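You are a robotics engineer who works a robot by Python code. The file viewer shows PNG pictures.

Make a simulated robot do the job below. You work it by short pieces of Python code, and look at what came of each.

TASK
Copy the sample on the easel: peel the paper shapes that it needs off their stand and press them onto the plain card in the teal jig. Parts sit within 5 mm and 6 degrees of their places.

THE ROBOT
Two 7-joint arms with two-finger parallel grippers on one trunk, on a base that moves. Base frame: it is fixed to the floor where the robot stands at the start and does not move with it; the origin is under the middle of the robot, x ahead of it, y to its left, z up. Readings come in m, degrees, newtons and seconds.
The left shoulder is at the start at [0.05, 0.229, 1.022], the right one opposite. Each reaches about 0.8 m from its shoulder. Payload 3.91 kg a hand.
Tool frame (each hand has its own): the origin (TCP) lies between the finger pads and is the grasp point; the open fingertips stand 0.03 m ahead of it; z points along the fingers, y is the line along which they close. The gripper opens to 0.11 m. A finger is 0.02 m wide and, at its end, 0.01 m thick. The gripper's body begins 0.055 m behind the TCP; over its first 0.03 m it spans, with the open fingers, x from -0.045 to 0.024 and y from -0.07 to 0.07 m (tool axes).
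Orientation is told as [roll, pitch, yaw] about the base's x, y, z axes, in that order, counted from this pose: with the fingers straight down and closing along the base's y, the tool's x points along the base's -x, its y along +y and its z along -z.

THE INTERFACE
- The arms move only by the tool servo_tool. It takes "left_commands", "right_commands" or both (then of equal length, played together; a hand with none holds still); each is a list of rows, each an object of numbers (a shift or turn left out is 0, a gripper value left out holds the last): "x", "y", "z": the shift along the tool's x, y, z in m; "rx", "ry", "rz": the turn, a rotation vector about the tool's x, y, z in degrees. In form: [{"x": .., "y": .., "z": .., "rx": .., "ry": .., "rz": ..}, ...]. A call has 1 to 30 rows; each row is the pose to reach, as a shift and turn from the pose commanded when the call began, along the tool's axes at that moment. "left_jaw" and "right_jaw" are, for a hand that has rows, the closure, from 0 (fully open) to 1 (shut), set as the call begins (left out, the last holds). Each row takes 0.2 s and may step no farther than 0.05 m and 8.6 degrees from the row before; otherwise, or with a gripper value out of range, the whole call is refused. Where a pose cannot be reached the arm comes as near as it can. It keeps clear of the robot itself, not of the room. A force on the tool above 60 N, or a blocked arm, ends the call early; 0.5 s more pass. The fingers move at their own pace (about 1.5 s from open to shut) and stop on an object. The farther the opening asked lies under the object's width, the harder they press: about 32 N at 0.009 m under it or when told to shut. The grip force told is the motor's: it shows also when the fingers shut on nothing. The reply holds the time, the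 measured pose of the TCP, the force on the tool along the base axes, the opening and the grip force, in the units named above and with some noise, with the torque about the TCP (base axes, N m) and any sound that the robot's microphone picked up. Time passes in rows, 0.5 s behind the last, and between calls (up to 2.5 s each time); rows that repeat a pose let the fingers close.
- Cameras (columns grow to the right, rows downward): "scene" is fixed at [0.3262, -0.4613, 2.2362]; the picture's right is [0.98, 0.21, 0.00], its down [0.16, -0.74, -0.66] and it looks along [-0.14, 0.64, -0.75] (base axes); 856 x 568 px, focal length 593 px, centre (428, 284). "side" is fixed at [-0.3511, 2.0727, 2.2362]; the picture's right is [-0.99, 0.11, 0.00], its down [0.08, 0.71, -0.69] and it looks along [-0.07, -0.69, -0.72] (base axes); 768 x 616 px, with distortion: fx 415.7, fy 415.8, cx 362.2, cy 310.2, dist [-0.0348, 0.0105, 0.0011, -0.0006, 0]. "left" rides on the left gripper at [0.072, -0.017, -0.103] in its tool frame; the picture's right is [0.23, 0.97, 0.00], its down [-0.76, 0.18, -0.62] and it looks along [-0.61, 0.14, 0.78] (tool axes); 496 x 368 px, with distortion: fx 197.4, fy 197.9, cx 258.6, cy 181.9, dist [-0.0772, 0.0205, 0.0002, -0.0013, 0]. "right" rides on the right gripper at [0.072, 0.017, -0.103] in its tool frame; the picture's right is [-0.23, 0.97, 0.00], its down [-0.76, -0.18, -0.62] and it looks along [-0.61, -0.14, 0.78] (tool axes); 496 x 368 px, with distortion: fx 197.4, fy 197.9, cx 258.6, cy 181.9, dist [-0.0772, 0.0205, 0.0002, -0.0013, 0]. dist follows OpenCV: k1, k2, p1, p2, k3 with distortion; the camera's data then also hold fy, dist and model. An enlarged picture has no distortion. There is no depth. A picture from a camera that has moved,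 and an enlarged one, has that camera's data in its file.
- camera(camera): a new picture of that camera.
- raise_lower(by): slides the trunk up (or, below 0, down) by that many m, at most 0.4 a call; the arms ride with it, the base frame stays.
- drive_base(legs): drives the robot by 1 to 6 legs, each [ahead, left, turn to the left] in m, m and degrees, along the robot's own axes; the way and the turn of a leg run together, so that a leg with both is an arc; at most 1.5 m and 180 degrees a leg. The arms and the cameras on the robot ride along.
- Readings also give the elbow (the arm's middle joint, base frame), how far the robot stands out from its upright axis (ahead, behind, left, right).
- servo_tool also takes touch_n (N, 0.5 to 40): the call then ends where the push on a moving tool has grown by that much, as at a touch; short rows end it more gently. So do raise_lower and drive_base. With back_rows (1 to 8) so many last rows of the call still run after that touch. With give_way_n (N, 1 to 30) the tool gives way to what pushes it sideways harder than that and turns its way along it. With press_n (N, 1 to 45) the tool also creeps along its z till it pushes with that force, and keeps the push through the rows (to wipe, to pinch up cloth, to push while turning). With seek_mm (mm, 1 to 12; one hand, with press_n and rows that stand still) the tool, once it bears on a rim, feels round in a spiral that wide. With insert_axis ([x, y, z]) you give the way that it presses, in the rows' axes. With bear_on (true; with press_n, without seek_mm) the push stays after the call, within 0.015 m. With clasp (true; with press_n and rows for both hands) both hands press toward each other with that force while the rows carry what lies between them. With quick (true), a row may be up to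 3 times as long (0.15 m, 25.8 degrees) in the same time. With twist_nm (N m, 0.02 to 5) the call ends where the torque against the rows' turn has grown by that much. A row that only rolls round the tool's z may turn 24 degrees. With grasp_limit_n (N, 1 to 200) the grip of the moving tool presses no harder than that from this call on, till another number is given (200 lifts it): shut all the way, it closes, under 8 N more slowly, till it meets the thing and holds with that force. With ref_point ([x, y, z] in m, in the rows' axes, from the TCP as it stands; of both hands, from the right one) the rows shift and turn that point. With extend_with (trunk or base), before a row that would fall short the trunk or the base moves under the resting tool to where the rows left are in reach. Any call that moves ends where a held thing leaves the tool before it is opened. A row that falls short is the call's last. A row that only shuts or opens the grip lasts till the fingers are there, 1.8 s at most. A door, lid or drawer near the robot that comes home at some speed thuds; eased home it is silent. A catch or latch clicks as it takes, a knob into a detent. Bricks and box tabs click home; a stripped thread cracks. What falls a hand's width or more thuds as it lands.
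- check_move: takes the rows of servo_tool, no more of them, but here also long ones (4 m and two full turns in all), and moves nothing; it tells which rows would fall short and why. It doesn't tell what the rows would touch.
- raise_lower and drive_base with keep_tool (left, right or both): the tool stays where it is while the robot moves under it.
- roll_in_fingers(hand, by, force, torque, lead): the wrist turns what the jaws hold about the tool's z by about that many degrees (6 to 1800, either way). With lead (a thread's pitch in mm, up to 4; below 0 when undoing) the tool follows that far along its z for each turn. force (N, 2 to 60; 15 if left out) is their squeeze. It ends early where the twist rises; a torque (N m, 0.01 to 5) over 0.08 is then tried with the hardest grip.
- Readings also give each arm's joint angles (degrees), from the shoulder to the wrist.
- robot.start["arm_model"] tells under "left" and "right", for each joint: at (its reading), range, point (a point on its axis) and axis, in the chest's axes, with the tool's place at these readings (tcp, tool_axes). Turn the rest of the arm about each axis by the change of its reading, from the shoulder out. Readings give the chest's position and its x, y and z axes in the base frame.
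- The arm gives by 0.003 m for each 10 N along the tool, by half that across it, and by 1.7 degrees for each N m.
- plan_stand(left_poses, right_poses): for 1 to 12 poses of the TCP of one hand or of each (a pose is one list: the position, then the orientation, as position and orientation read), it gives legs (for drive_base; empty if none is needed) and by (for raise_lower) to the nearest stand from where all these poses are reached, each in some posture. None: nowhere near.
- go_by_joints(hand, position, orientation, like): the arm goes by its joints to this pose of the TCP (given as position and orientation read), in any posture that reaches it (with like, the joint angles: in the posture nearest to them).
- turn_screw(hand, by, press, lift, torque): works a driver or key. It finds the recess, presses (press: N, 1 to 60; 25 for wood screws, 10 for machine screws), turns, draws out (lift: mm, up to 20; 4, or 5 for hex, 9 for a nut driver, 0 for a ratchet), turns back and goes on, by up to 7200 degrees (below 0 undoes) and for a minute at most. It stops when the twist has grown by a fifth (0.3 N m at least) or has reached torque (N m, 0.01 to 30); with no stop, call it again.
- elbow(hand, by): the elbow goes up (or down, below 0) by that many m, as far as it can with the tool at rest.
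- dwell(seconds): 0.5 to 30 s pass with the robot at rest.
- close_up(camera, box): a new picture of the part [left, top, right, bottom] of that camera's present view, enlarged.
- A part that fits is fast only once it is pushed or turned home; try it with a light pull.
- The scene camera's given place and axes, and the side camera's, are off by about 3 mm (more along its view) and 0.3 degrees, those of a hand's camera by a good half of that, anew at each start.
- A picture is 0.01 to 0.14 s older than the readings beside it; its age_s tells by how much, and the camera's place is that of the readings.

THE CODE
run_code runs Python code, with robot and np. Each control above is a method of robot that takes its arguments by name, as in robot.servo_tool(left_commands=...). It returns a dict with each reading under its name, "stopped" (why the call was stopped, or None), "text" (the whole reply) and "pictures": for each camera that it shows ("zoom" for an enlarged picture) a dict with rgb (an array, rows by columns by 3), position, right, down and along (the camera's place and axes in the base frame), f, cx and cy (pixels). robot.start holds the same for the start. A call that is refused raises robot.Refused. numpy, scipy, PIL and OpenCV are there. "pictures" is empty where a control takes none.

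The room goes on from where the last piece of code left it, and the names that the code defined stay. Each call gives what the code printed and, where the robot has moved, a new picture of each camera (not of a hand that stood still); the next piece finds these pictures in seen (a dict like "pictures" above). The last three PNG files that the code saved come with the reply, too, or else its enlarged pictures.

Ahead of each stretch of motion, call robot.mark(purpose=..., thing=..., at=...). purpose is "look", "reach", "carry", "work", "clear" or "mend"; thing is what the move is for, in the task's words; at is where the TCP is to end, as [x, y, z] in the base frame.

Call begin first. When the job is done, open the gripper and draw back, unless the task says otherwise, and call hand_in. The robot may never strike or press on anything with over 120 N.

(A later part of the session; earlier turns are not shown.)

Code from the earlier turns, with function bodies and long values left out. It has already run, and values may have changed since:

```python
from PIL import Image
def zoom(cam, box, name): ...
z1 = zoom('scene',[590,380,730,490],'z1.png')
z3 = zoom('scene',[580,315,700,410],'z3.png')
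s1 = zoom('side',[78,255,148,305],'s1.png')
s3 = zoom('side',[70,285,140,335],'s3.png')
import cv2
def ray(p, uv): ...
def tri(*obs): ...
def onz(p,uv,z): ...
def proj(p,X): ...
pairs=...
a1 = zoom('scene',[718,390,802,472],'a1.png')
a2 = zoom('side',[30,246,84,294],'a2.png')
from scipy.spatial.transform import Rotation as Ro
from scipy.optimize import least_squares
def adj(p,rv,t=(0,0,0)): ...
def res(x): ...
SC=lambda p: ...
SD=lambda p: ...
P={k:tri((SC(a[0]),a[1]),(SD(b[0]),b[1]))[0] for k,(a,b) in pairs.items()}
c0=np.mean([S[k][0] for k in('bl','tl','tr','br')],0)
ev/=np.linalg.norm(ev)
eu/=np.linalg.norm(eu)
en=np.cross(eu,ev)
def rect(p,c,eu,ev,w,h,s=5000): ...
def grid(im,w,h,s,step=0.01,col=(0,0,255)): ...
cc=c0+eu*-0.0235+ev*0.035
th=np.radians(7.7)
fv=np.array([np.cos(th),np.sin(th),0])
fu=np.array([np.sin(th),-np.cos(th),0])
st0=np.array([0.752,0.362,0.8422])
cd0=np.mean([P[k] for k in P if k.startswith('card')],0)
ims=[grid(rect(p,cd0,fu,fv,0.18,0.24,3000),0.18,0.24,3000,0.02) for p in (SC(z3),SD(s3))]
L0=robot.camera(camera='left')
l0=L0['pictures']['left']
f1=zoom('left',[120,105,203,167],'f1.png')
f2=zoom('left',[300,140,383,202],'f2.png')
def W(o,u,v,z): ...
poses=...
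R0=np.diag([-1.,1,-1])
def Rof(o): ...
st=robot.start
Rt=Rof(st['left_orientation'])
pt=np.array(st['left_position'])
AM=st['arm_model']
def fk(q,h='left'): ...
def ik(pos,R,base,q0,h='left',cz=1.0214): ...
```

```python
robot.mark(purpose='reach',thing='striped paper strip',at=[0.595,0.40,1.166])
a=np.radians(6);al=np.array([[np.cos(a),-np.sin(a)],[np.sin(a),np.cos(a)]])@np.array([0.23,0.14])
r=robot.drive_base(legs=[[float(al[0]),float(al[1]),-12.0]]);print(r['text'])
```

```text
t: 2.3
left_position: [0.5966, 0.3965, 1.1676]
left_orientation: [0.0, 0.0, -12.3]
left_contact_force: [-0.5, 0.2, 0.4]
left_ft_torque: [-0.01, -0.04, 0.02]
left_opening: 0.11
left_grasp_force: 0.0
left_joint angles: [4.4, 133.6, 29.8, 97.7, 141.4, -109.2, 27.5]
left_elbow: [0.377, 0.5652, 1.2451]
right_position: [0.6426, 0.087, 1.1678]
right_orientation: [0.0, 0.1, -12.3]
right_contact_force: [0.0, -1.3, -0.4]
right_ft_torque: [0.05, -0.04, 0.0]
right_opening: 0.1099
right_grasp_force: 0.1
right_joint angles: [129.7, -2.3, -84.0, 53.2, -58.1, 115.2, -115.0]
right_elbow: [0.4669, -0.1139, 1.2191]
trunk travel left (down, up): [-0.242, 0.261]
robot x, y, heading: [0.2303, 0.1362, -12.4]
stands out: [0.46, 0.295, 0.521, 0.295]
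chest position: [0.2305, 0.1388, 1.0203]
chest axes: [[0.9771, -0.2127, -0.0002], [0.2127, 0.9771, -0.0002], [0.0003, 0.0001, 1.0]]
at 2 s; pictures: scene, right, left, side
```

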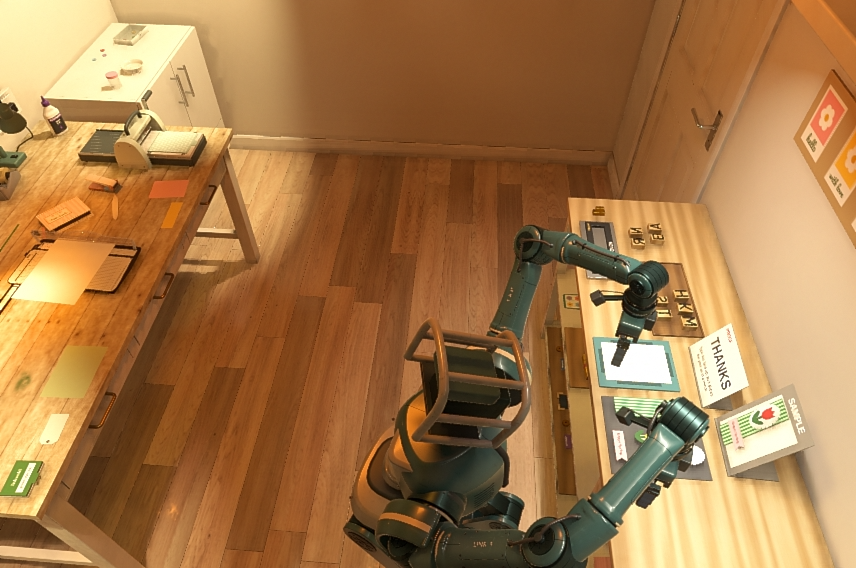

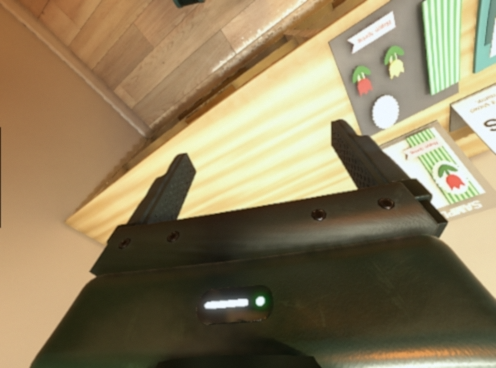

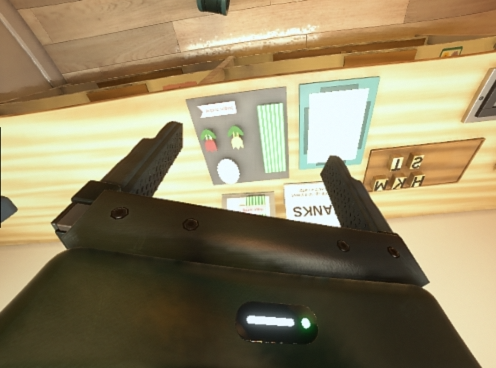

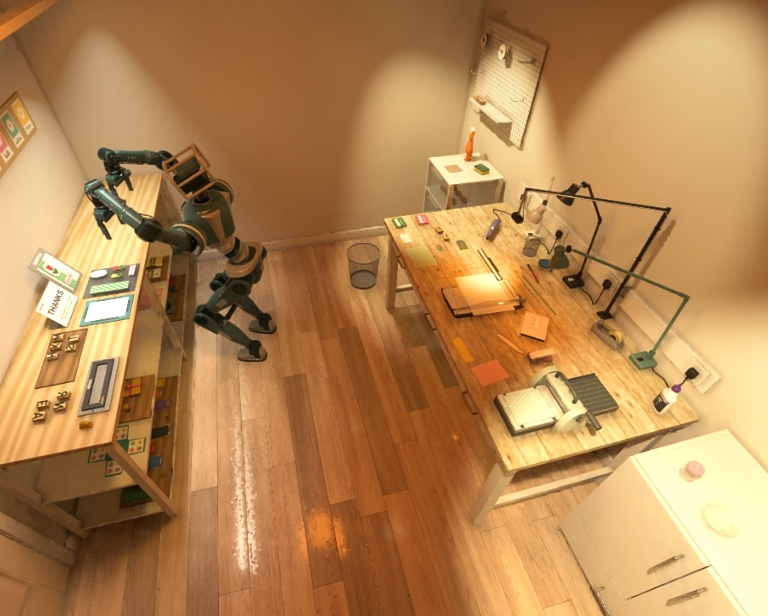

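```python
rA=r
b1=zoom('left',[180,85,310,190],'b1.png'); b2=zoom('left',[275,72,405,175],'b2.png'); b3=zoom('right',[335,0,480,135],'b3.png')
print(b1['position'],b2['position'],seen['left']['position'],b1['along'],b2['along'])
for k in P:
    if k.startswith('sample'): continue
    print(k,proj(b2 if k.startswith('card') else b1,P[k])[0].round(1), proj(b3,P[k])[0].round(1))
```

```text
[0.522  0.394  1.2713] [0.522  0.394  1.2713] [0.522  0.394  1.2713] [ 0.6229  0.0101 -0.7822] [ 0.6229  0.0101 -0.7822]
card near-left [349.3  58.5] [ 883.8 -423.7]
card far-left [293.2 310. ] [735.5  18.2]
card far-right [126.1 326.8] [486.4 147.7]
card near-right [136.2  85.9] [ 525.6 -178.6]
strip nl [383.5  63.2] [410.2 -73.2]
strip fl [392. 300.] [400.7 212.4]
strip fr [320.5 306.9] [317.6 254.5]
strip nr [292.1  74.3] [301.6  -1.1]
stand nl [394.7   3.2] [ 408.5 -143.1]
stand fl [403.6 324.8] [396.6 244.4]
stand fr [142.4 350.1] [125.7 377.6]
stand nr [40.3 49.1] [ 38.3 118.4]
ban nl [214.3  56.2] [217.4  24.1]
ban fl [222.1  99. ] [224.2  68.3]
ban fr [ 96.6 114.6] [101.5 149.1]
ban nr [83.4 73.2] [ 90.3 111.7]
red tip m [139.1 236.5] [137.6 257.2]
at 2 s; pictures: b1.png, b2.png, b3.png
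```

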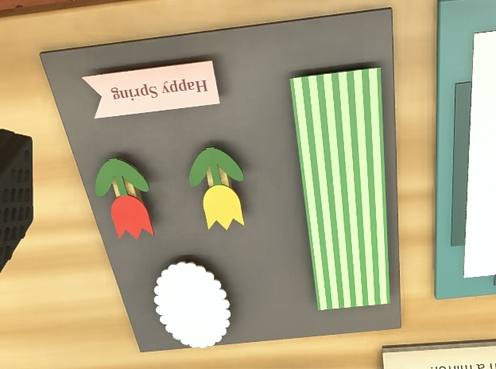

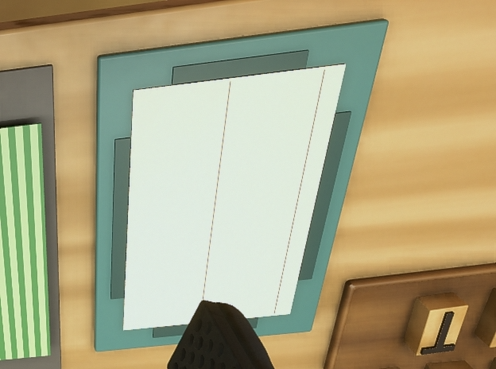

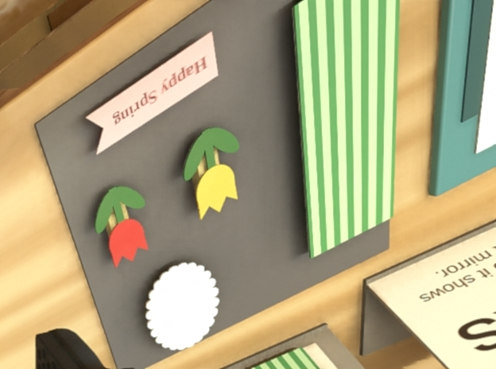

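```python
from scipy.interpolate import CubicSpline
last=rA
def pose(r=None):
    r=r or last; return np.array(r['left_position'],float),Rof(r['left_orientation'])
def mkrows(Ps,Rs,p0,R0_):
    rows=[]
    for p,R in zip(Ps,Rs):
        d=R0_.T@(p-p0); rv=np.degrees(Ro.from_matrix(R0_.T@R).as_rotvec())
        rows.append(dict(x=float(d[0]),y=float(d[1]),z=float(d[2]),rx=float(rv[0]),ry=float(rv[1]),rz=float(rv[2])))
    return rows
def bez(C,t):
    C=[np.array(c,float) for c in C]
    from math import comb
    n=len(C)-1; return sum(comb(n,i)*((1-t)**(n-i)*t**i)[:,None]*C[i] for i in range(n+1))
def plan(ctrl,Rend,n,rot=(0,1),start=None):
    p0,Rs0=start or pose(); t=np.linspace(0,1,400); B=bez([p0]+list(ctrl),t)
    s=np.r_[0,np.cumsum(np.linalg.norm(np.diff(B,axis=0),axis=1))]
    k=np.arange(1,n+1)/n; e=0.5-0.5*np.cos(np.pi*k); e=0.8*e+0.2*k
    Ps=np.stack([np.interp(e*s[-1],s,B[:,i]) for i in range(3)],1)
    rv=Ro.from_matrix(Rend@Rs0.T).as_rotvec(); kk=np.clip((k-rot[0])/(rot[1]-rot[0]),0,1); er=0.6*(0.5-0.5*np.cos(np.pi*kk))+0.4*kk
    Rs=[Ro.from_rotvec(rv*a).as_matrix()@Rs0 for a in er]
    return mkrows(Ps,Rs,p0,Rs0),Ps
def brief(r):
    print('t',r['t'],'pos',r['left_position'],'ori',r['left_orientation'],'F',r['left_contact_force'],'T',r['left_ft_torque'],'open',r['left_opening'],'grip',r['left_grasp_force'],'q',r['left_joint angles'],'chest',r['chest position'],'stopped',r['stopped'])
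    for ln in r['text'].split('\n'):
        if not ln.startswith(('t:','left_','right_','trunk','robot x','stands','chest')): print('  >',ln)
def run(rows,**kw):
    global last
    last=robot.servo_tool(left_commands=rows,**kw); brief(last); return last
jaw=lambda w:float(1-w/0.11)
YAW=7.85
tgt=W(st0,-.073,-.003,.908)
rows,Ps=plan([tgt+[0,0,0.12],tgt],Rof([0,0,YAW]),11)
print(robot.check_move(left_commands=rows)['text'])
robot.mark(purpose='reach',thing='striped paper strip',at=[float(a) for a in tgt])
rB=run(rows,left_jaw=jaw(0.08)); print(tgt)
```

```text
every row is in reach
t 4.9 pos [0.7388, 0.4331, 0.9069] ori [0.2, 0.2, 7.9] F [0.4, -0.6, -0.8] T [-0.02, 0.02, 0.02] open 0.0798 grip 0.0 q [-27.9, 127.2, 17.5, 99.1, 121.1, -71.8, 38.9] chest [0.2308, 0.1389, 1.0203] stopped None
  > left joints allow a turn about the tool's z of: [210.0, -140.0]
[0.7392 0.4339 0.908 ]
at 5 s; pictures: scene, left, side
```

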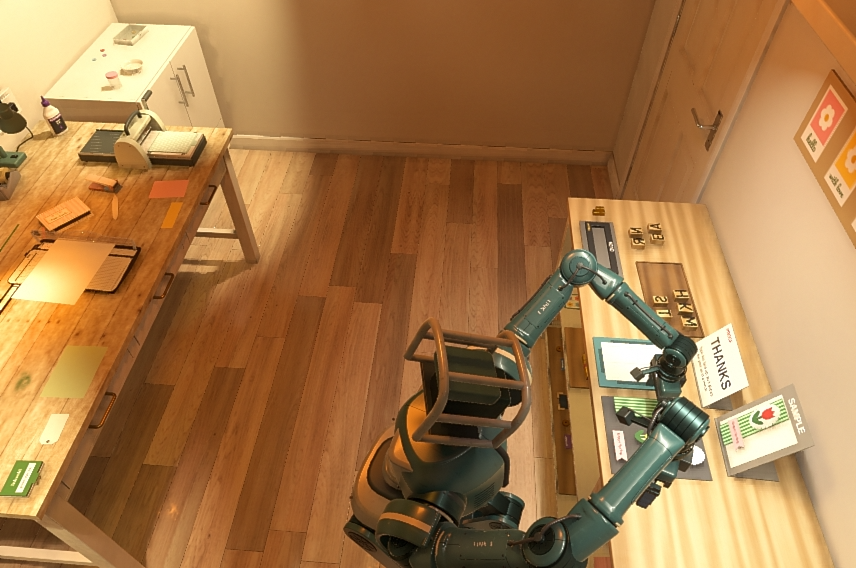

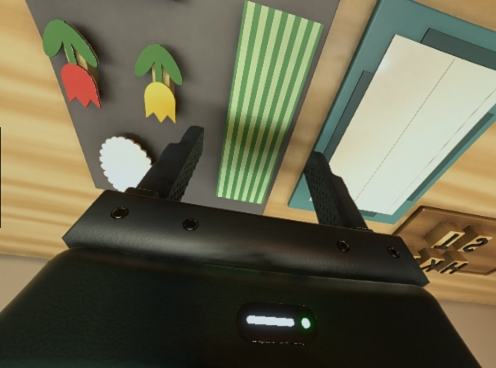

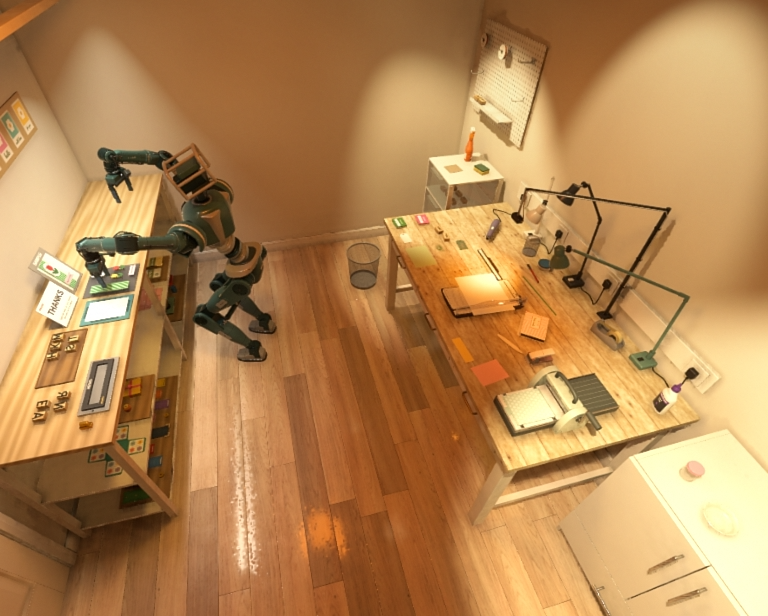

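```python
def zz(cam,box): return robot.close_up(camera=cam,box=box)['pictures']['zoom']
def tile(ps,name,sc=1.5,cols=2):
    ims=[cv2.resize(p['rgb'] if isinstance(p,dict) else p,None,fx=sc,fy=sc,interpolation=cv2.INTER_CUBIC) for p in ps]
    H=max(i.shape[0] for i in ims);Wd=max(i.shape[1] for i in ims);rws=(len(ims)+cols-1)//cols
    out=np.zeros((H*rws,Wd*cols,3),np.uint8)
    for k,i in enumerate(ims): out[k//cols*H:k//cols*H+i.shape[0],k%cols*Wd:k%cols*Wd+i.shape[1]]=i
    Image.fromarray(out).save(name)
c1=zz('left',[235,0,335,74]); c2=zz('left',[170,118,290,212]); c3=zz('left',[290,140,400,222]); c4=zz('left',[370,20,496,114]); c5=zz('left',[30,10,200,136]); c6=zz('left',[85,120,185,194])
tile([c1,c2,c3,c4,c5,c6],'t.png',1,3)
sB=zoom('side',[85,255,141,300],'sB.png'); rBr=zoom('right',[370,0,496,110],'rB.png')
print([p['position'] for p in (c1,c2,c3)],c1['rgb'].shape,c2['rgb'].shape)
```

```text
[array([0.6697, 0.4061, 1.0109]), array([0.6697, 0.4061, 1.0109]), array([0.6697, 0.4061, 1.0109])] (369, 496, 3) (369, 496, 3)
at 5 s; pictures: t.png, sB.png, rB.png
```

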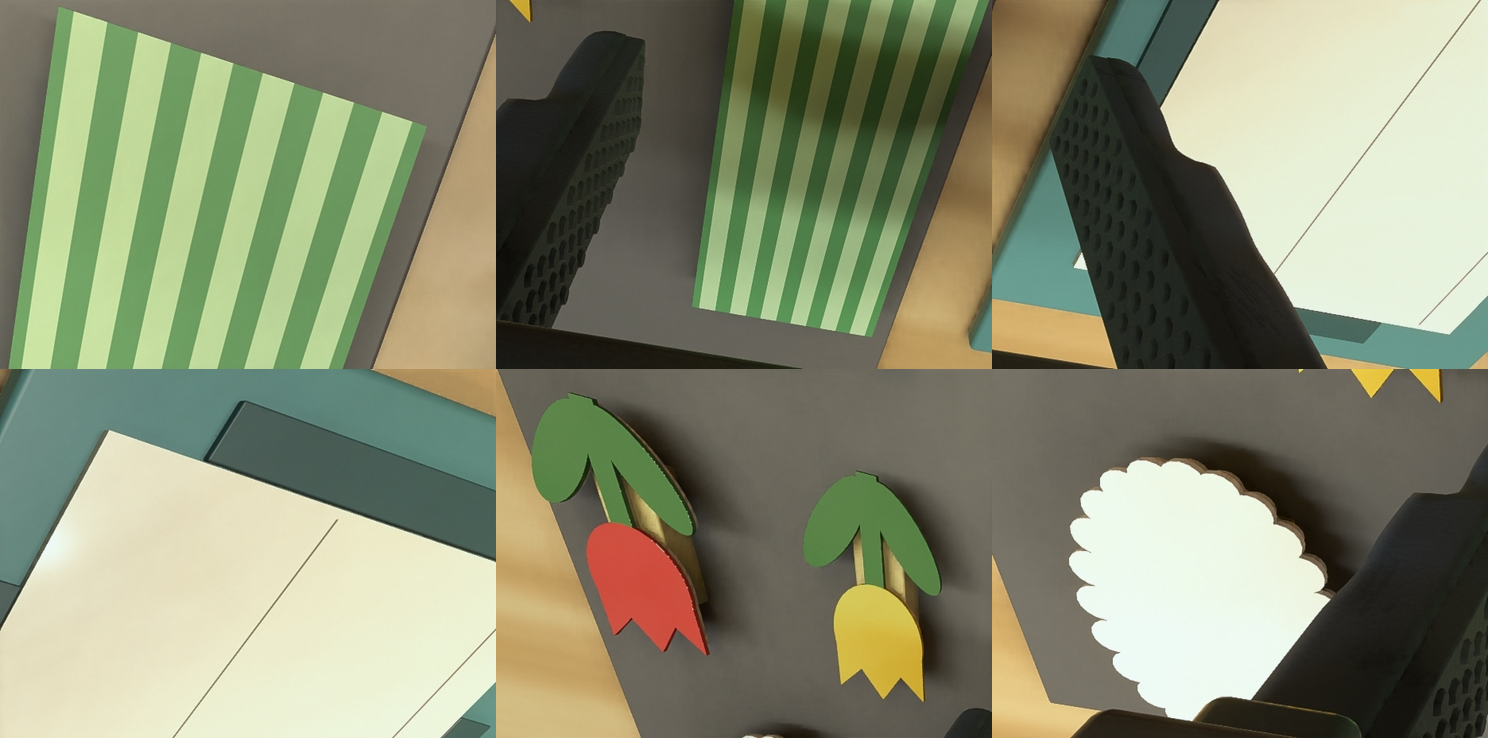

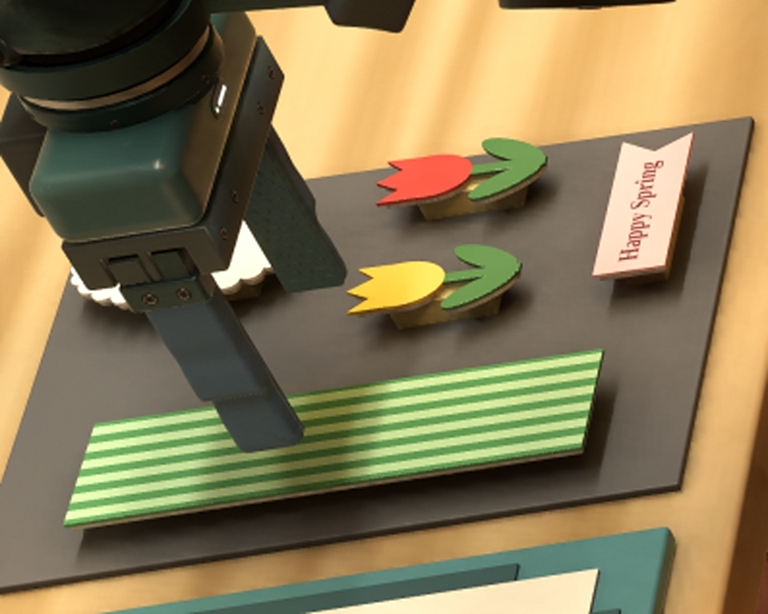

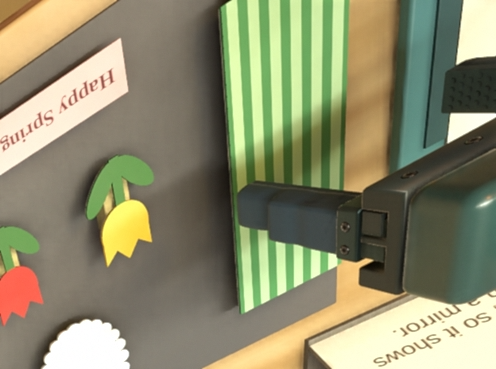

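```python
f3=zz('left',[165,112,225,157]); f4=zz('left',[290,142,350,187])
def gam(p,g=0.5): return (255*(p['rgb']/255.)**g).astype(np.uint8)
def crop(p,uv,h=40,sc=5,g=0.6):
    u,v=int(round(uv[0])),int(round(uv[1]));im=cv2.copyMakeBorder(gam(p,g),h,h,h,h,cv2.BORDER_CONSTANT)[v:v+2*h+1,u:u+2*h+1]
    im=cv2.resize(im,None,fx=sc,fy=sc,interpolation=cv2.INTER_CUBIC)
    c=(int((h+uv[0]-u+.5)*sc),int((h+uv[1]-v+.5)*sc));cv2.drawMarker(im,c,(255,0,0),cv2.MARKER_CROSS,9,1);return im
tile([gam(f1),gam(f2),gam(f3),gam(f4)],'t.png',1.5,2)
```

```text
at 5 s; pictures: t.png
```

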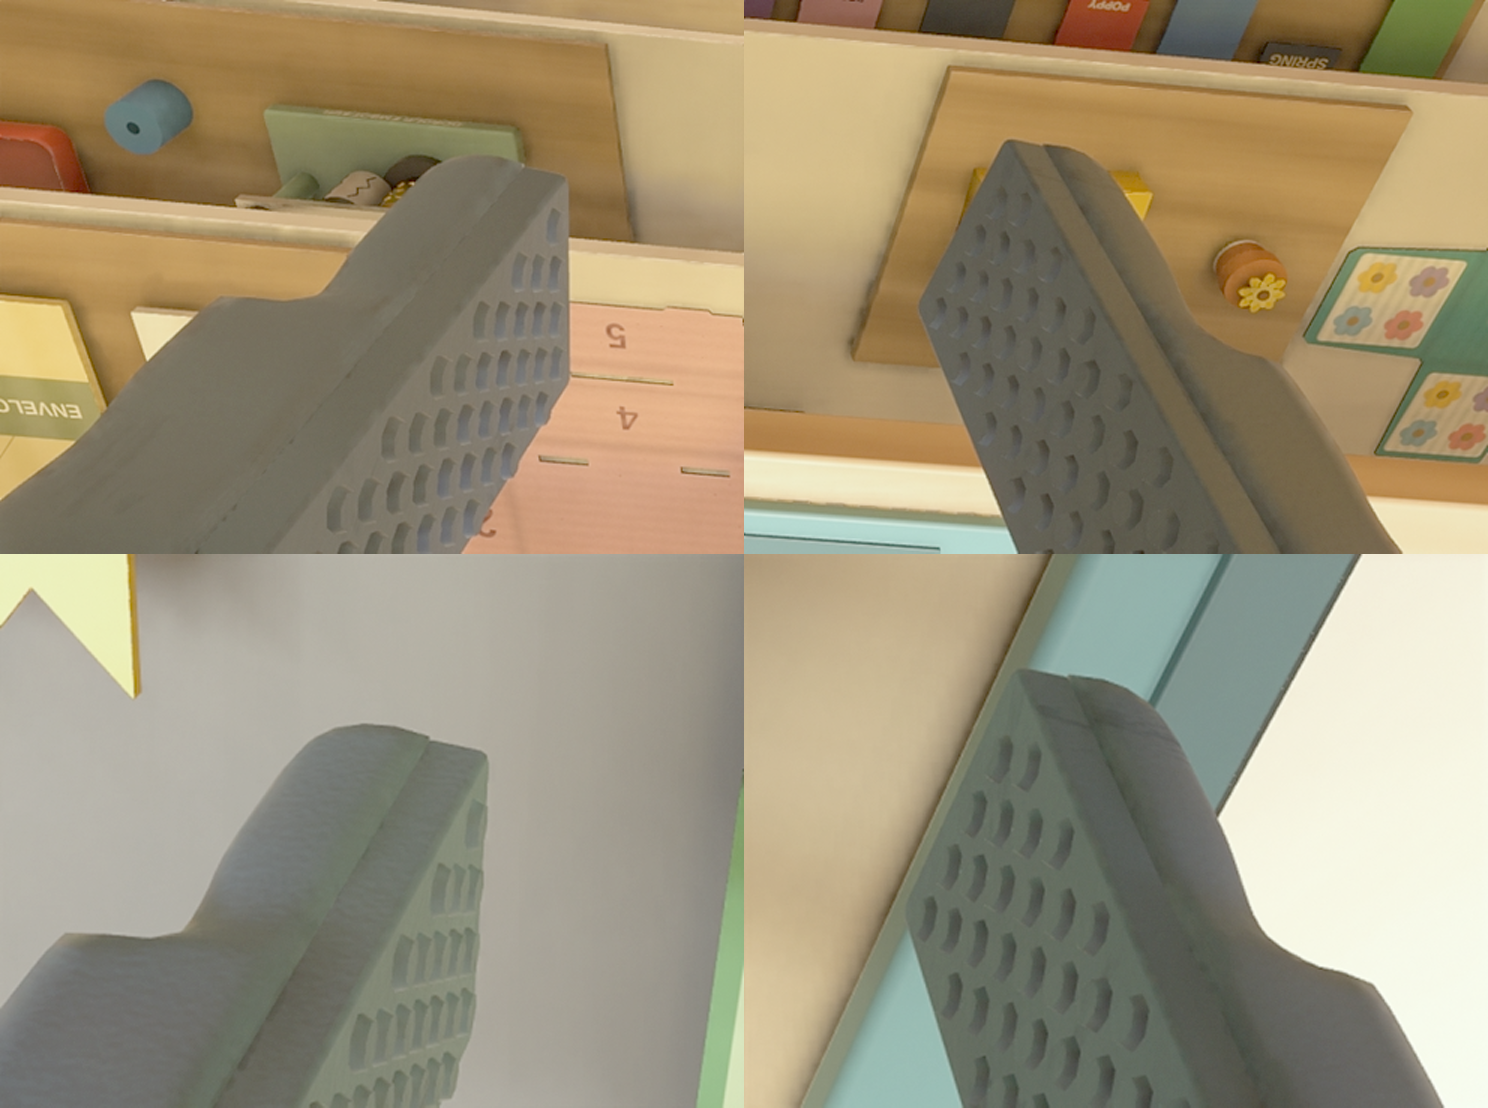

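```python
OBS=[]  # (cam, pic, reading, name, uv)
for k,((pa,ua),(pb,ub)) in pairs.items():
    OBS+= [('scene',pa,None,k,ua),('side',pb,None,k,ub)]
def add(cam,p,r,d):
    for k,uv in d.items(): OBS.append((cam,p,r,k,uv))
add('left',b1,rA,{'strip nl':(381,68),'strip nr':(290,78),'strip fl':(389,303),'strip fr':(318,310),'stand nl':(391,8),'stand nr':(39,53),'stand fr':(140,352),'stand fl':(401,327),'ban nl':(212,61),'ban fl':(219,103),'ban fr':(95,119),'ban nr':(81,77),'red tip m':(137,240)})
add('left',b2,rA,{'card near-left':(346,64),'card near-right':(133,90),'card far-right':(123,330),'card far-left':(290,314)})
add('left',c1,rB,{'strip nr':(58,7),'strip nl':(427,127)}); add('left',c2,rB,{'strip fr':(196,306),'strip fl':(375,337)})
add('left',c3,rB,{'card far-right':(82,267),'card far-left':(458,334)}); add('left',c4,rB,{'card near-right':(109,62)})
add('left',c5,rB,{'red tip m':(168,283)}); add('left',c6,rB,{'stand fr':(58,333)})
add('right',b3,rA,{'strip fl':(391,217),'strip fr':(313,257),'ban nl':(212,31),'ban fl':(218,74),'ban fr':(97,154),'ban nr':(85,117),'stand nr':(35,124),'stand fl':(389,248)})
FT=[(f1,st,-1,1,(378.5,115.2)),(f1,st,-1,-1,(379.8,255.8)),(f2,st,1,1,(175.2,91.2)),(f2,st,1,-1,(115.2,203.8)),
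    (f3,rB,-1,1,(325.8,131.2)),(f3,rB,-1,-1,(315.2,321.2)),(f4,rB,1,1,(183.2,73.8)),(f4,rB,1,-1,(106.5,237.8))]
for r_,p in((st,f1),(rA,b1),(rB,c1)):
    p0,R=pose(r_);print(R.T@(p['position']-p0),R.T@p['right'],R.T@p['along'])
```

```text
[ 0.0707 -0.0175 -0.1034] [ 0.2287  0.9735 -0.0001] [-0.6071  0.1428  0.7817]
[ 0.0724 -0.0183 -0.1037] [ 0.2284  0.9736 -0.0003] [-0.6065  0.1426  0.7822]
[ 0.0725 -0.0169 -0.1038] [0.2275 0.9738 0.0021] [-0.6053  0.1397  0.7836]
at 5 s; pictures: none, as the robot has not moved
```

```python
def Rcam(p):
    M=np.stack([p['right'],p['down'],p['along']],1);U,_,Vt=np.linalg.svd(M);return U@Vt
Rt0=np.array(AM['left']['tool_axes']).T; U,_,Vt=np.linalg.svd(Rt0);Rt0=U@Vt
RC=Rt0.T@Rcam(l0); CT=np.array([0.0720,-0.0169,-0.1034])
def tp(p):
    R=Rcam(p)@RC.T; return np.array(p['position'])-R@CT,R
def eul(R): return Ro.from_matrix(R@R0).as_euler('xyz',degrees=True)
def pose(r=None):
    if r is not None: return np.array(r['left_position'],float),Rof(r['left_orientation'])
    return tp(robot.camera(camera='left')['pictures']['left'])
for p in(l0,b1,c1): print(tp(p)[0],eul(tp(p)[1]))
def cam(c,p,x):
    if c=='scene': return adj(p,x[0:3],x[3:6])
    if c=='side': return adj(p,x[6:9],x[9:12])
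    if c=='right': return adj(p,x[12:15],x[15:18])
    R=tp(p)[1]; return adj(p,R@x[18:21],R@x[21:24])
def BA(fixz=None,verbose=True):
    names=sorted({o[3] for o in OBS}); ix={k:27+3*i for i,k in enumerate(names)}
    x0=np.r_[np.zeros(27),np.concatenate([P[k] for k in names])]
    def res(x):
        r=[];cache={}
        for c,p,_,k,uv in OBS:
            if id(p) not in cache: cache[id(p)]=cam(c,p,x)
            r+=list((proj(cache[id(p)],x[ix[k]:ix[k]+3])[0]-uv)/0.7)
        for p,rd,sy,sx,uv in FT:
            p0,R=tp(p); X=p0+R@np.array([sx*(0.01+x[24]),sy*(rd['left_opening']/2+x[25]),0.03+x[26]])
            r+=list((proj(cam('left',p,x),X)[0]-uv)/1.5)
        r+=list(x[0:3]/.004)+list(x[3:6]/.003)+list(x[6:9]/.004)+list(x[9:12]/.003)+list(x[12:15]/.003)+list(x[15:18]/.002)+list(x[18:21]/.003)+list(x[21:24]/.002)+[x[24]/.001,x[25]/.001,x[26]/.003]
        g=lambda k:x[ix[k]:ix[k]+3]
        for grp in(('strip nl','strip nr','strip fl','strip fr','ban nl','ban fr','red tip m'),('card near-left','card near-right','card far-left','card far-right'),('stand nl','stand nr','stand fl','stand fr')):
            zs=np.array([g(k)[2] for k in grp]); r+=list((zs-zs.mean())/0.0001)
        return np.array(r)
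    s=least_squares(res,x0,x_scale=0.002); x=s.x; cov=np.linalg.inv(s.jac.T@s.jac); sd=np.sqrt(np.diag(cov))
    if verbose:
        print('rms',np.sqrt(np.mean(s.fun**2)));print(x[:27].reshape(-1,3)*1000);print('sd',sd[18:27]*1000)
        for k in names: print(k,x[ix[k]:ix[k]+3],(sd[ix[k]:ix[k]+3]*1000).round(1))
        n=2*len(OBS);print('ft res',(s.fun[n:n+2*len(FT)]*1.5).round(1))
        w=np.zeros(len(x));w[26]=1;w[ix['strip nl']+2]=1;print('TCP z with tips at strip top',x[ix['strip nl']+2]+0.03+x[26],np.sqrt(w@cov@w))
    return x,{k:x[ix[k]:ix[k]+3] for k in names}
XB,Q=BA()
```

```text
[0.3035 0.3291 1.1664] [-0.0057 -0.0057  0.0115]
[0.5957 0.3953 1.1677] [ -0.0052   0.1467 -12.2064]
[0.7379 0.4327 0.907 ] [0.0305 0.4377 7.9388]
rms 0.7947032296956683
[[ 1.1695  1.9443 -6.9261]
 [ 3.935  -3.1525  3.231 ]
 [ 0.2778  3.6271 -1.1   ]
 [ 1.4774  0.3187  4.0126]
 [ 0.3131  1.6468 -1.2115]
 [-0.9104 -0.6096 -0.0814]
 [ 3.0347  2.6097  2.2371]
 [ 0.5351  1.4035  2.7948]
 [-0.262   0.576   0.5762]]
sd [0.6597 0.6328 0.849  0.4913 0.1015 1.3003 0.0885 0.2855 1.449 ]
ban fl [0.6707 0.348  0.8372] [0.5 0.3 1.4]
ban fr [0.6819 0.2671 0.8371] [0.5 0.3 1.4]
ban nl [0.645  0.3447 0.837 ] [0.5 0.3 1.4]
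ban nr [0.6559 0.2631 0.8374] [0.5 0.3 1.4]
card far-left [0.7894 0.6541 0.8271] [0.5 0.4 1.4]
card far-right [0.8063 0.5282 0.8271] [0.5 0.3 1.4]
card near-left [0.6126 0.6311 0.8271] [0.5 0.4 1.4]
card near-right [0.6299 0.5049 0.8271] [0.4 0.3 1.4]
red tip m [0.7707 0.2826 0.8372] [0.5 0.3 1.4]
sample bl [0.9211 0.43   0.8319] [0.6 0.4 1.5]
sample br [0.934  0.3044 0.832 ] [0.6 0.5 1.5]
sample tl [1.0108 0.4388 0.9858] [0.6 0.5 1.4]
sample tr [1.0228 0.3127 0.9857] [0.7 0.5 1.4]
stand fl [0.8608 0.4864 0.8206] [0.5 0.4 1.4]
stand fr [0.8904 0.2666 0.8207] [0.6 0.3 1.4]
stand nl [0.6174 0.4538 0.8206] [0.5 0.3 1.4]
stand nr [0.6468 0.2339 0.8207] [0.5 0.3 1.4]
strip fl [0.8244 0.4712 0.8371] [0.5 0.3 1.4]
strip fr [0.8317 0.4163 0.8371] [0.5 0.3 1.4]
strip nl [0.6476 0.4484 0.837 ] [0.4 0.2 1.4]
strip nr [0.655  0.3924 0.8371] [0.4 0.2 1.4]
ft res [-0.9  1.1 -0.4 -1.2  1.7 -0.5  1.4  0.9  0.9  0.1  0.1  0.3 -1.7 -1.1 -0.2  0.1]
TCP z with tips at strip top 0.8675920948575933 0.0009000375094847879
at 5 s; pictures: none, as the robot has not moved
```

```python
YAW=7.5; th=np.radians(YAW); fv=np.array([np.cos(th),np.sin(th),0]); fu=np.array([np.sin(th),-np.cos(th),0])
RD=Rof([0,0,YAW])
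sc_=np.mean([Q[k] for k in Q if k.startswith('strip')],0); cd0=np.mean([Q[k] for k in Q if k.startswith('card')],0); print(sc_,cd0)
def mark(pu,thing,at): robot.mark(purpose=pu,thing=thing,at=[float(a) for a in at])
def where():
    p,R=pose();print('tool',p,eul(R));return p,R
tgt=W(sc_,0,0,0.8638)
mark('reach','striped paper strip',tgt)
rows,_=plan([tgt+[0,0,0.02],tgt],RD,5)
rC=run(rows,left_jaw=jaw(0.066)); where()
f5=zz('left',[180,114,240,159]); f6=zz('left',[280,140,340,185]); d1=zz('left',[190,110,340,222]); d2=zz('left',[50,10,200,136])
sC=zz('side',[95,268,125,292]); rCr=zz('right',[405,15,475,75])
tile([gam(f5),gam(f6),d1,d2,rCr],'t.png',1,3); tile([sC],'s.png',1,1)
```

```text
[0.7397 0.4321 0.8371] [0.7096 0.5796 0.8271]
t 6.3 pos [0.74, 0.4338, 0.8646] ori [-0.2, -0.1, 7.4] F [-1.1, 0.1, 0.6] T [0.02, -0.01, 0.04] open 0.0659 grip 0.2 q [-33.1, 126.2, 16.9, 100.3, 118.0, -65.5, 39.7] chest [0.2307, 0.139, 1.0203] stopped None
  > left joints allow a turn about the tool's z of: [210.0, -140.0]
tool [0.7407 0.432  0.8639] [-0.2307 -0.1103  7.3236]
at 6 s; pictures: scene, left, side, t.png, s.png
```

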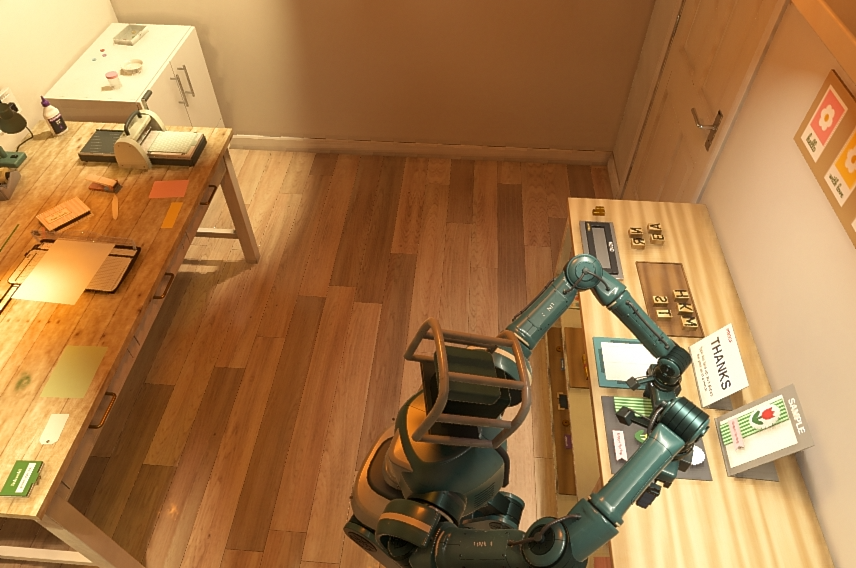

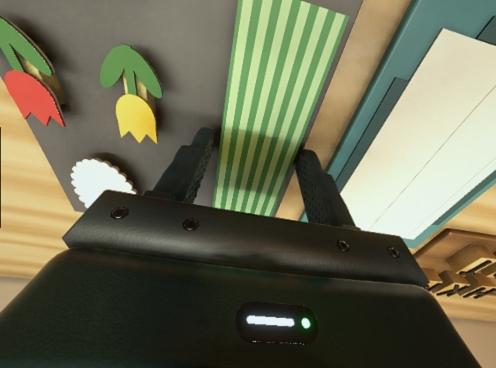

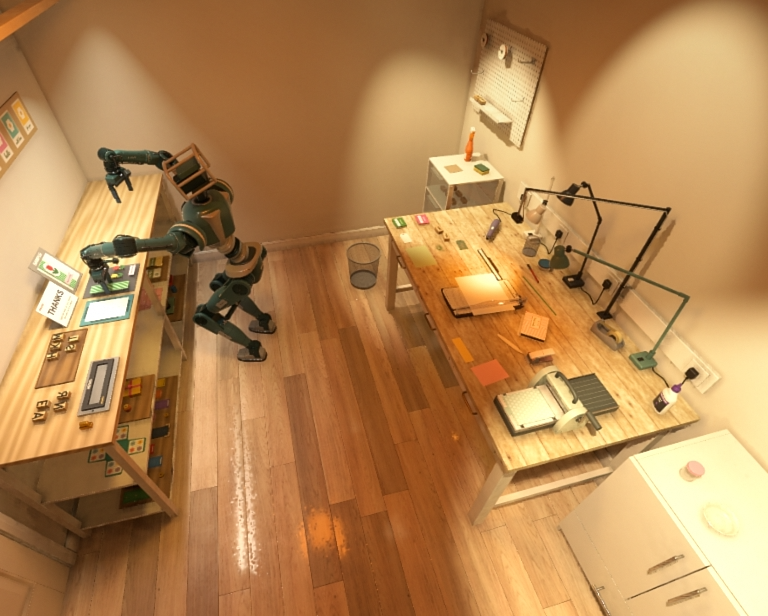

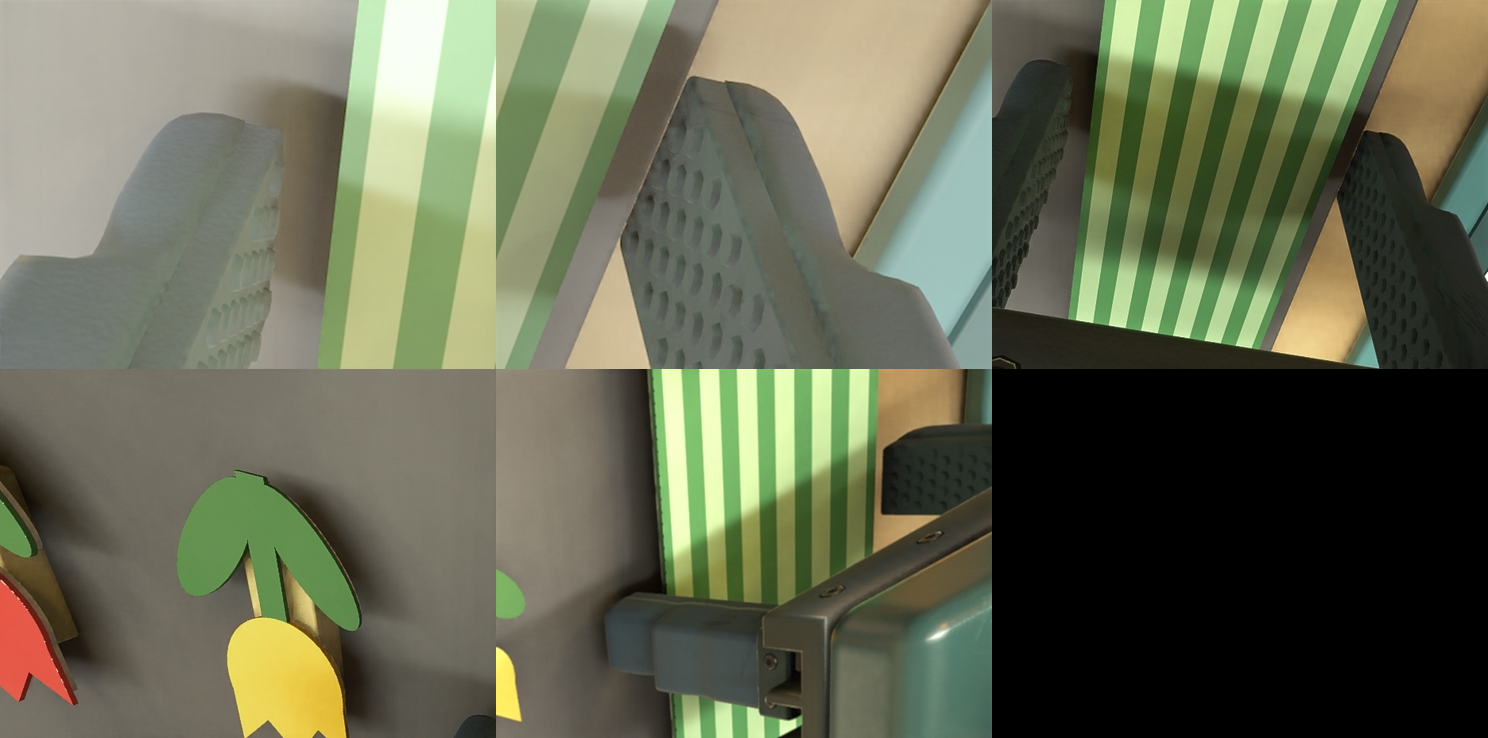

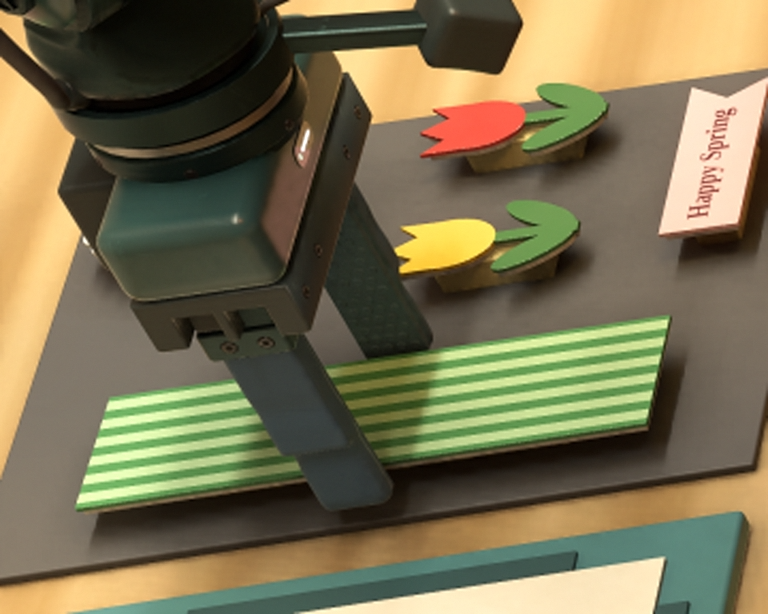

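```python
def line2d(c,p,uv,o0=sc_):
    o,d=ray(cam(c,p,XB),uv); o=o-o0; return np.array([o@fu,o[2]]),np.array([d@fu,d[2]])
def uat(c,p,uv):
    o,d=line2d(c,p,uv); return (o[0]-o[1]*d[0]/d[1])*1000, -d[0]/d[1]
for nm,c,p,uv in [('edgeL','right',rCr,(379,111)),('tip+','right',rCr,(386.5,111)),('edgeL','left',f6,(179,0)),('edgeL','left',f6,(33,368)),('tip+','left',f6,(195,73)),('tip+','left',f6,(124,238)),
  ('edgeR','left',f5,(358,0)),('edgeR','left',f5,(319,368)),('tip-','left',f5,(284,129)),('edgeR','side',sC,(108,398)),('edgeR','side',sC,(670,316)),('tip-','side',sC,(367,357))]:
    print(nm,c,np.round(uat(c,p,uv),3))
```

```text
edgeL right [-28.144  -0.727]
tip+ right [-30.104  -0.732]
edgeL left [-27.881  -0.338]
edgeL left [-27.961  -0.338]
tip+ left [-31.83   -0.369]
tip+ left [-31.652  -0.367]
edgeR left [28.513  0.105]
edgeR left [28.214  0.103]
tip- left [33.436  0.144]
edgeR side [28.603  1.281]
edgeR side [28.634  1.281]
tip- side [30.363  1.282]
at 6 s; pictures: none, as the robot has not moved
```

```python
mark('reach','striped paper strip',tgt)
rD=run([dict(x=0.)],left_jaw=1.0,grasp_limit_n=12); where()
f7=zz('left',[185,114,245,159]); f8=zz('left',[272,138,332,183])
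sD=zz('side',[95,268,125,292]); rDr=zz('right',[405,15,475,75])
tile([gam(f7),gam(f8),rDr,cv2.resize(sD['rgb'],(461,369))],'t.png',1.5,2)
```

```text
t 7.8 pos [0.7408, 0.4334, 0.865] ori [-0.2, -0.1, 7.4] F [0.3, -0.1, 0.4] T [0.0, -0.02, -0.02] open 0.0551 grip 9.4 q [-33.0, 126.2, 16.9, 100.3, 118.1, -65.6, 39.7] chest [0.2307, 0.139, 1.0203] stopped None
  > left joints allow a turn about the tool's z of: [210.0, -140.0]
tool [0.7401 0.4311 0.8633] [-0.174  -0.1244  7.3375]
at 8 s; pictures: scene, left, side, t.png
```

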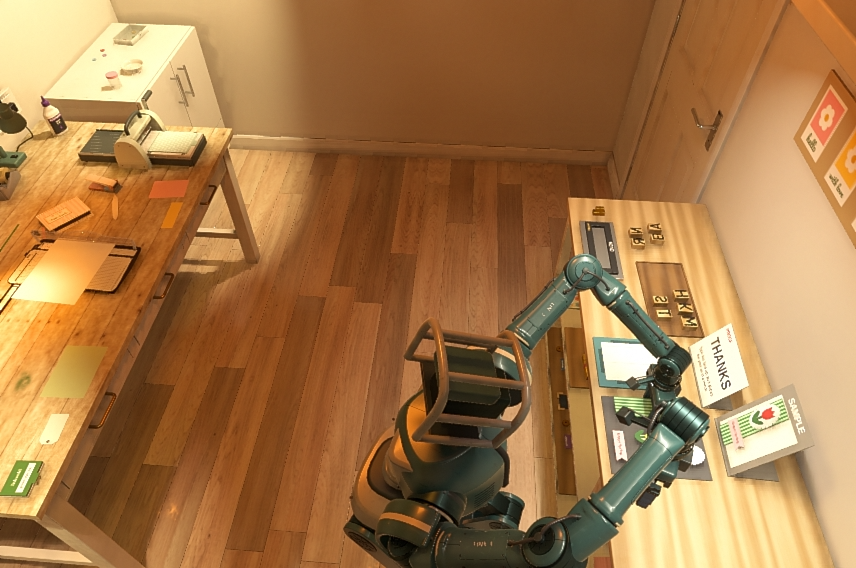

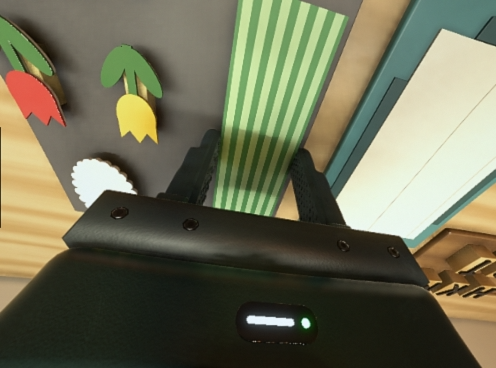

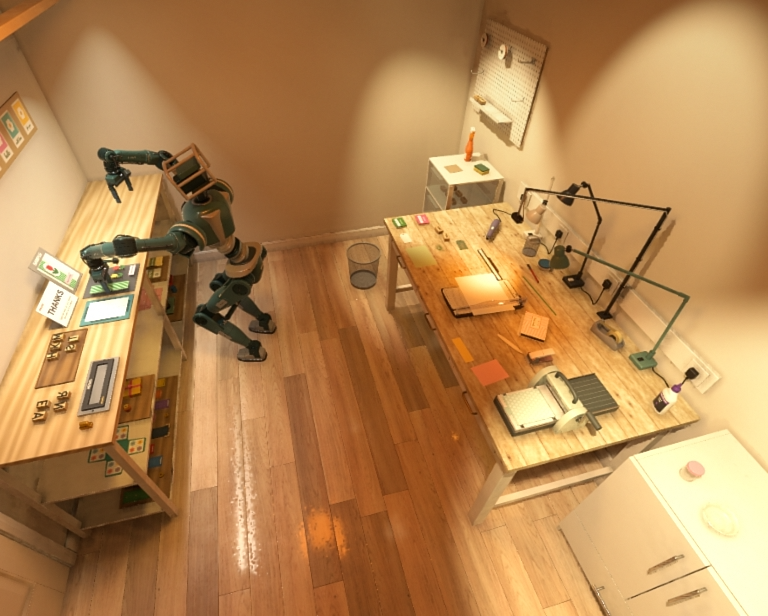

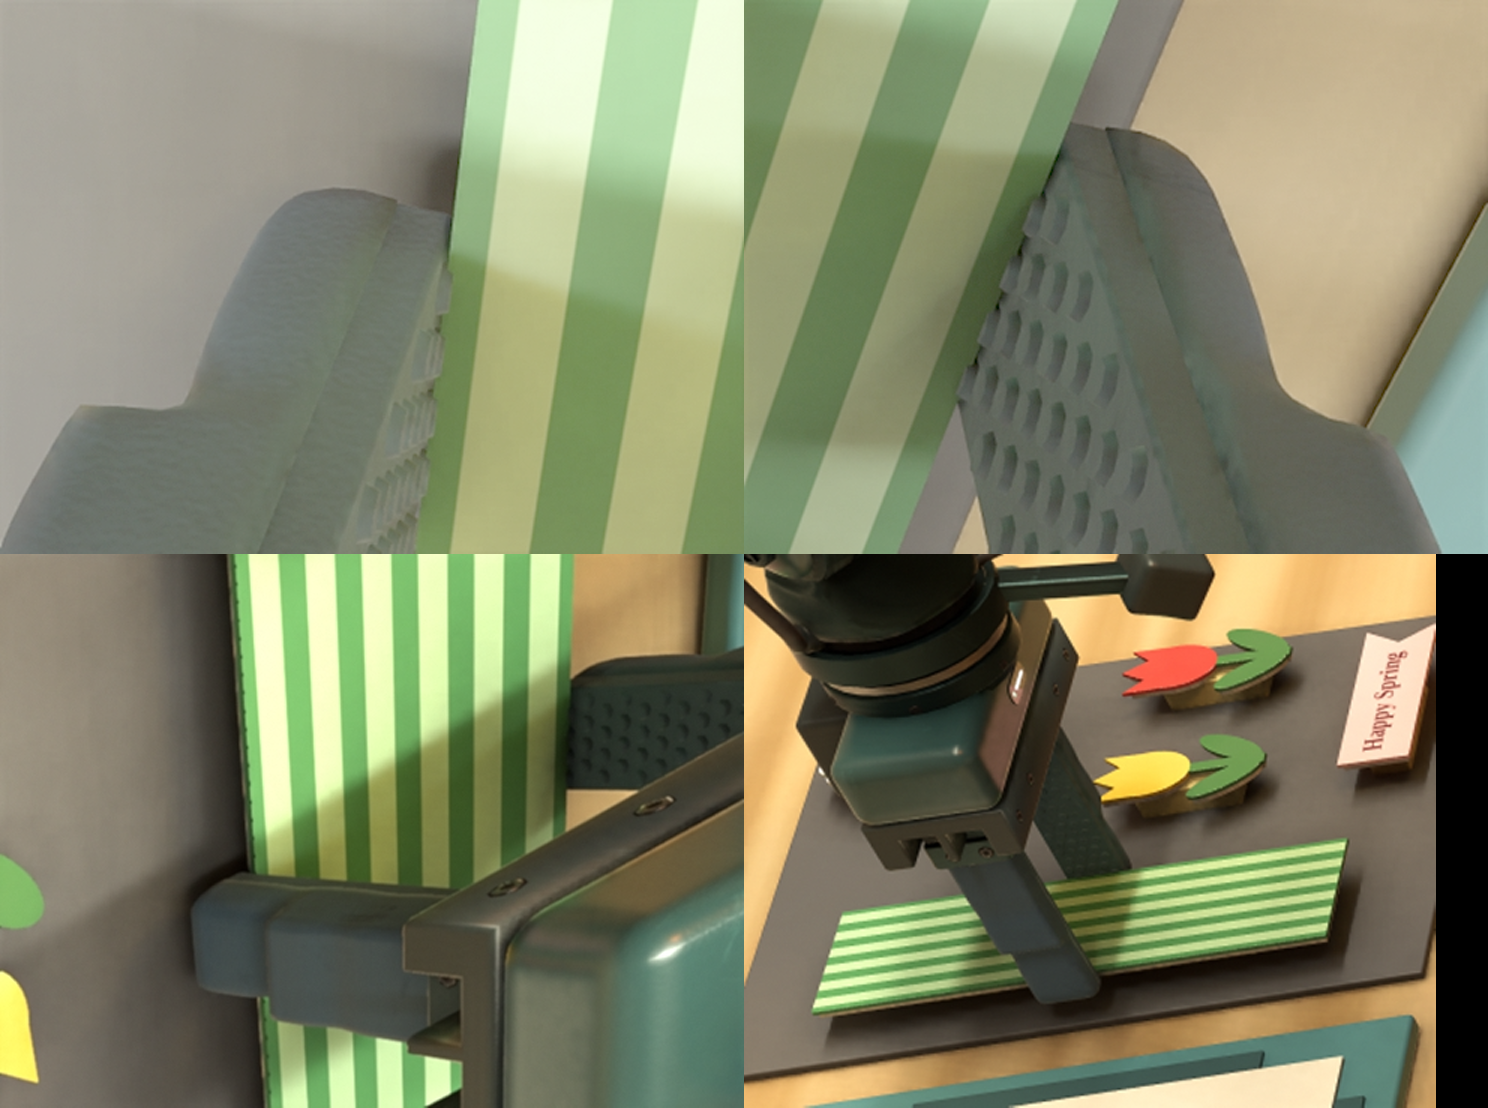

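```python
def pose(r=None):
    if r is not None: return np.array(r['left_position'],float),Rof(r['left_orientation'])
    p1,R1=tp(robot.camera(camera='left')['pictures']['left']); p2,R2=pose(last)
    return (p1+p2)/2,Ro.from_matrix([R1,R2]).mean().as_matrix()
G=(np.array([0.7404,0.4326,0.8642]),Rof([-0.2,-0.11,7.36]))
mark('work','striped paper strip',G[0]+[0,0,0.022])
rE=run([dict(z=-a) for a in(0.001,0.003,0.006,0.011,0.017,0.022)]); where()
sD=zoom('side',[85,255,141,300],'s.png')
```

```text
t 9.5 pos [0.7405, 0.4329, 0.8859] ori [-0.1, -0.5, 7.3] F [-0.1, -0.2, 1.3] T [-0.01, -0.01, 0.03] open 0.0551 grip 9.6 q [-30.3, 126.4, 17.3, 100.0, 119.1, -68.4, 39.4] chest [0.2307, 0.139, 1.0203] stopped None
  > left joints allow a turn about the tool's z of: [210.0, -150.0]
tool [0.7405 0.4327 0.8864] [-0.0803 -0.4535  7.3188]
at 9 s; pictures: scene, left, side, s.png
```

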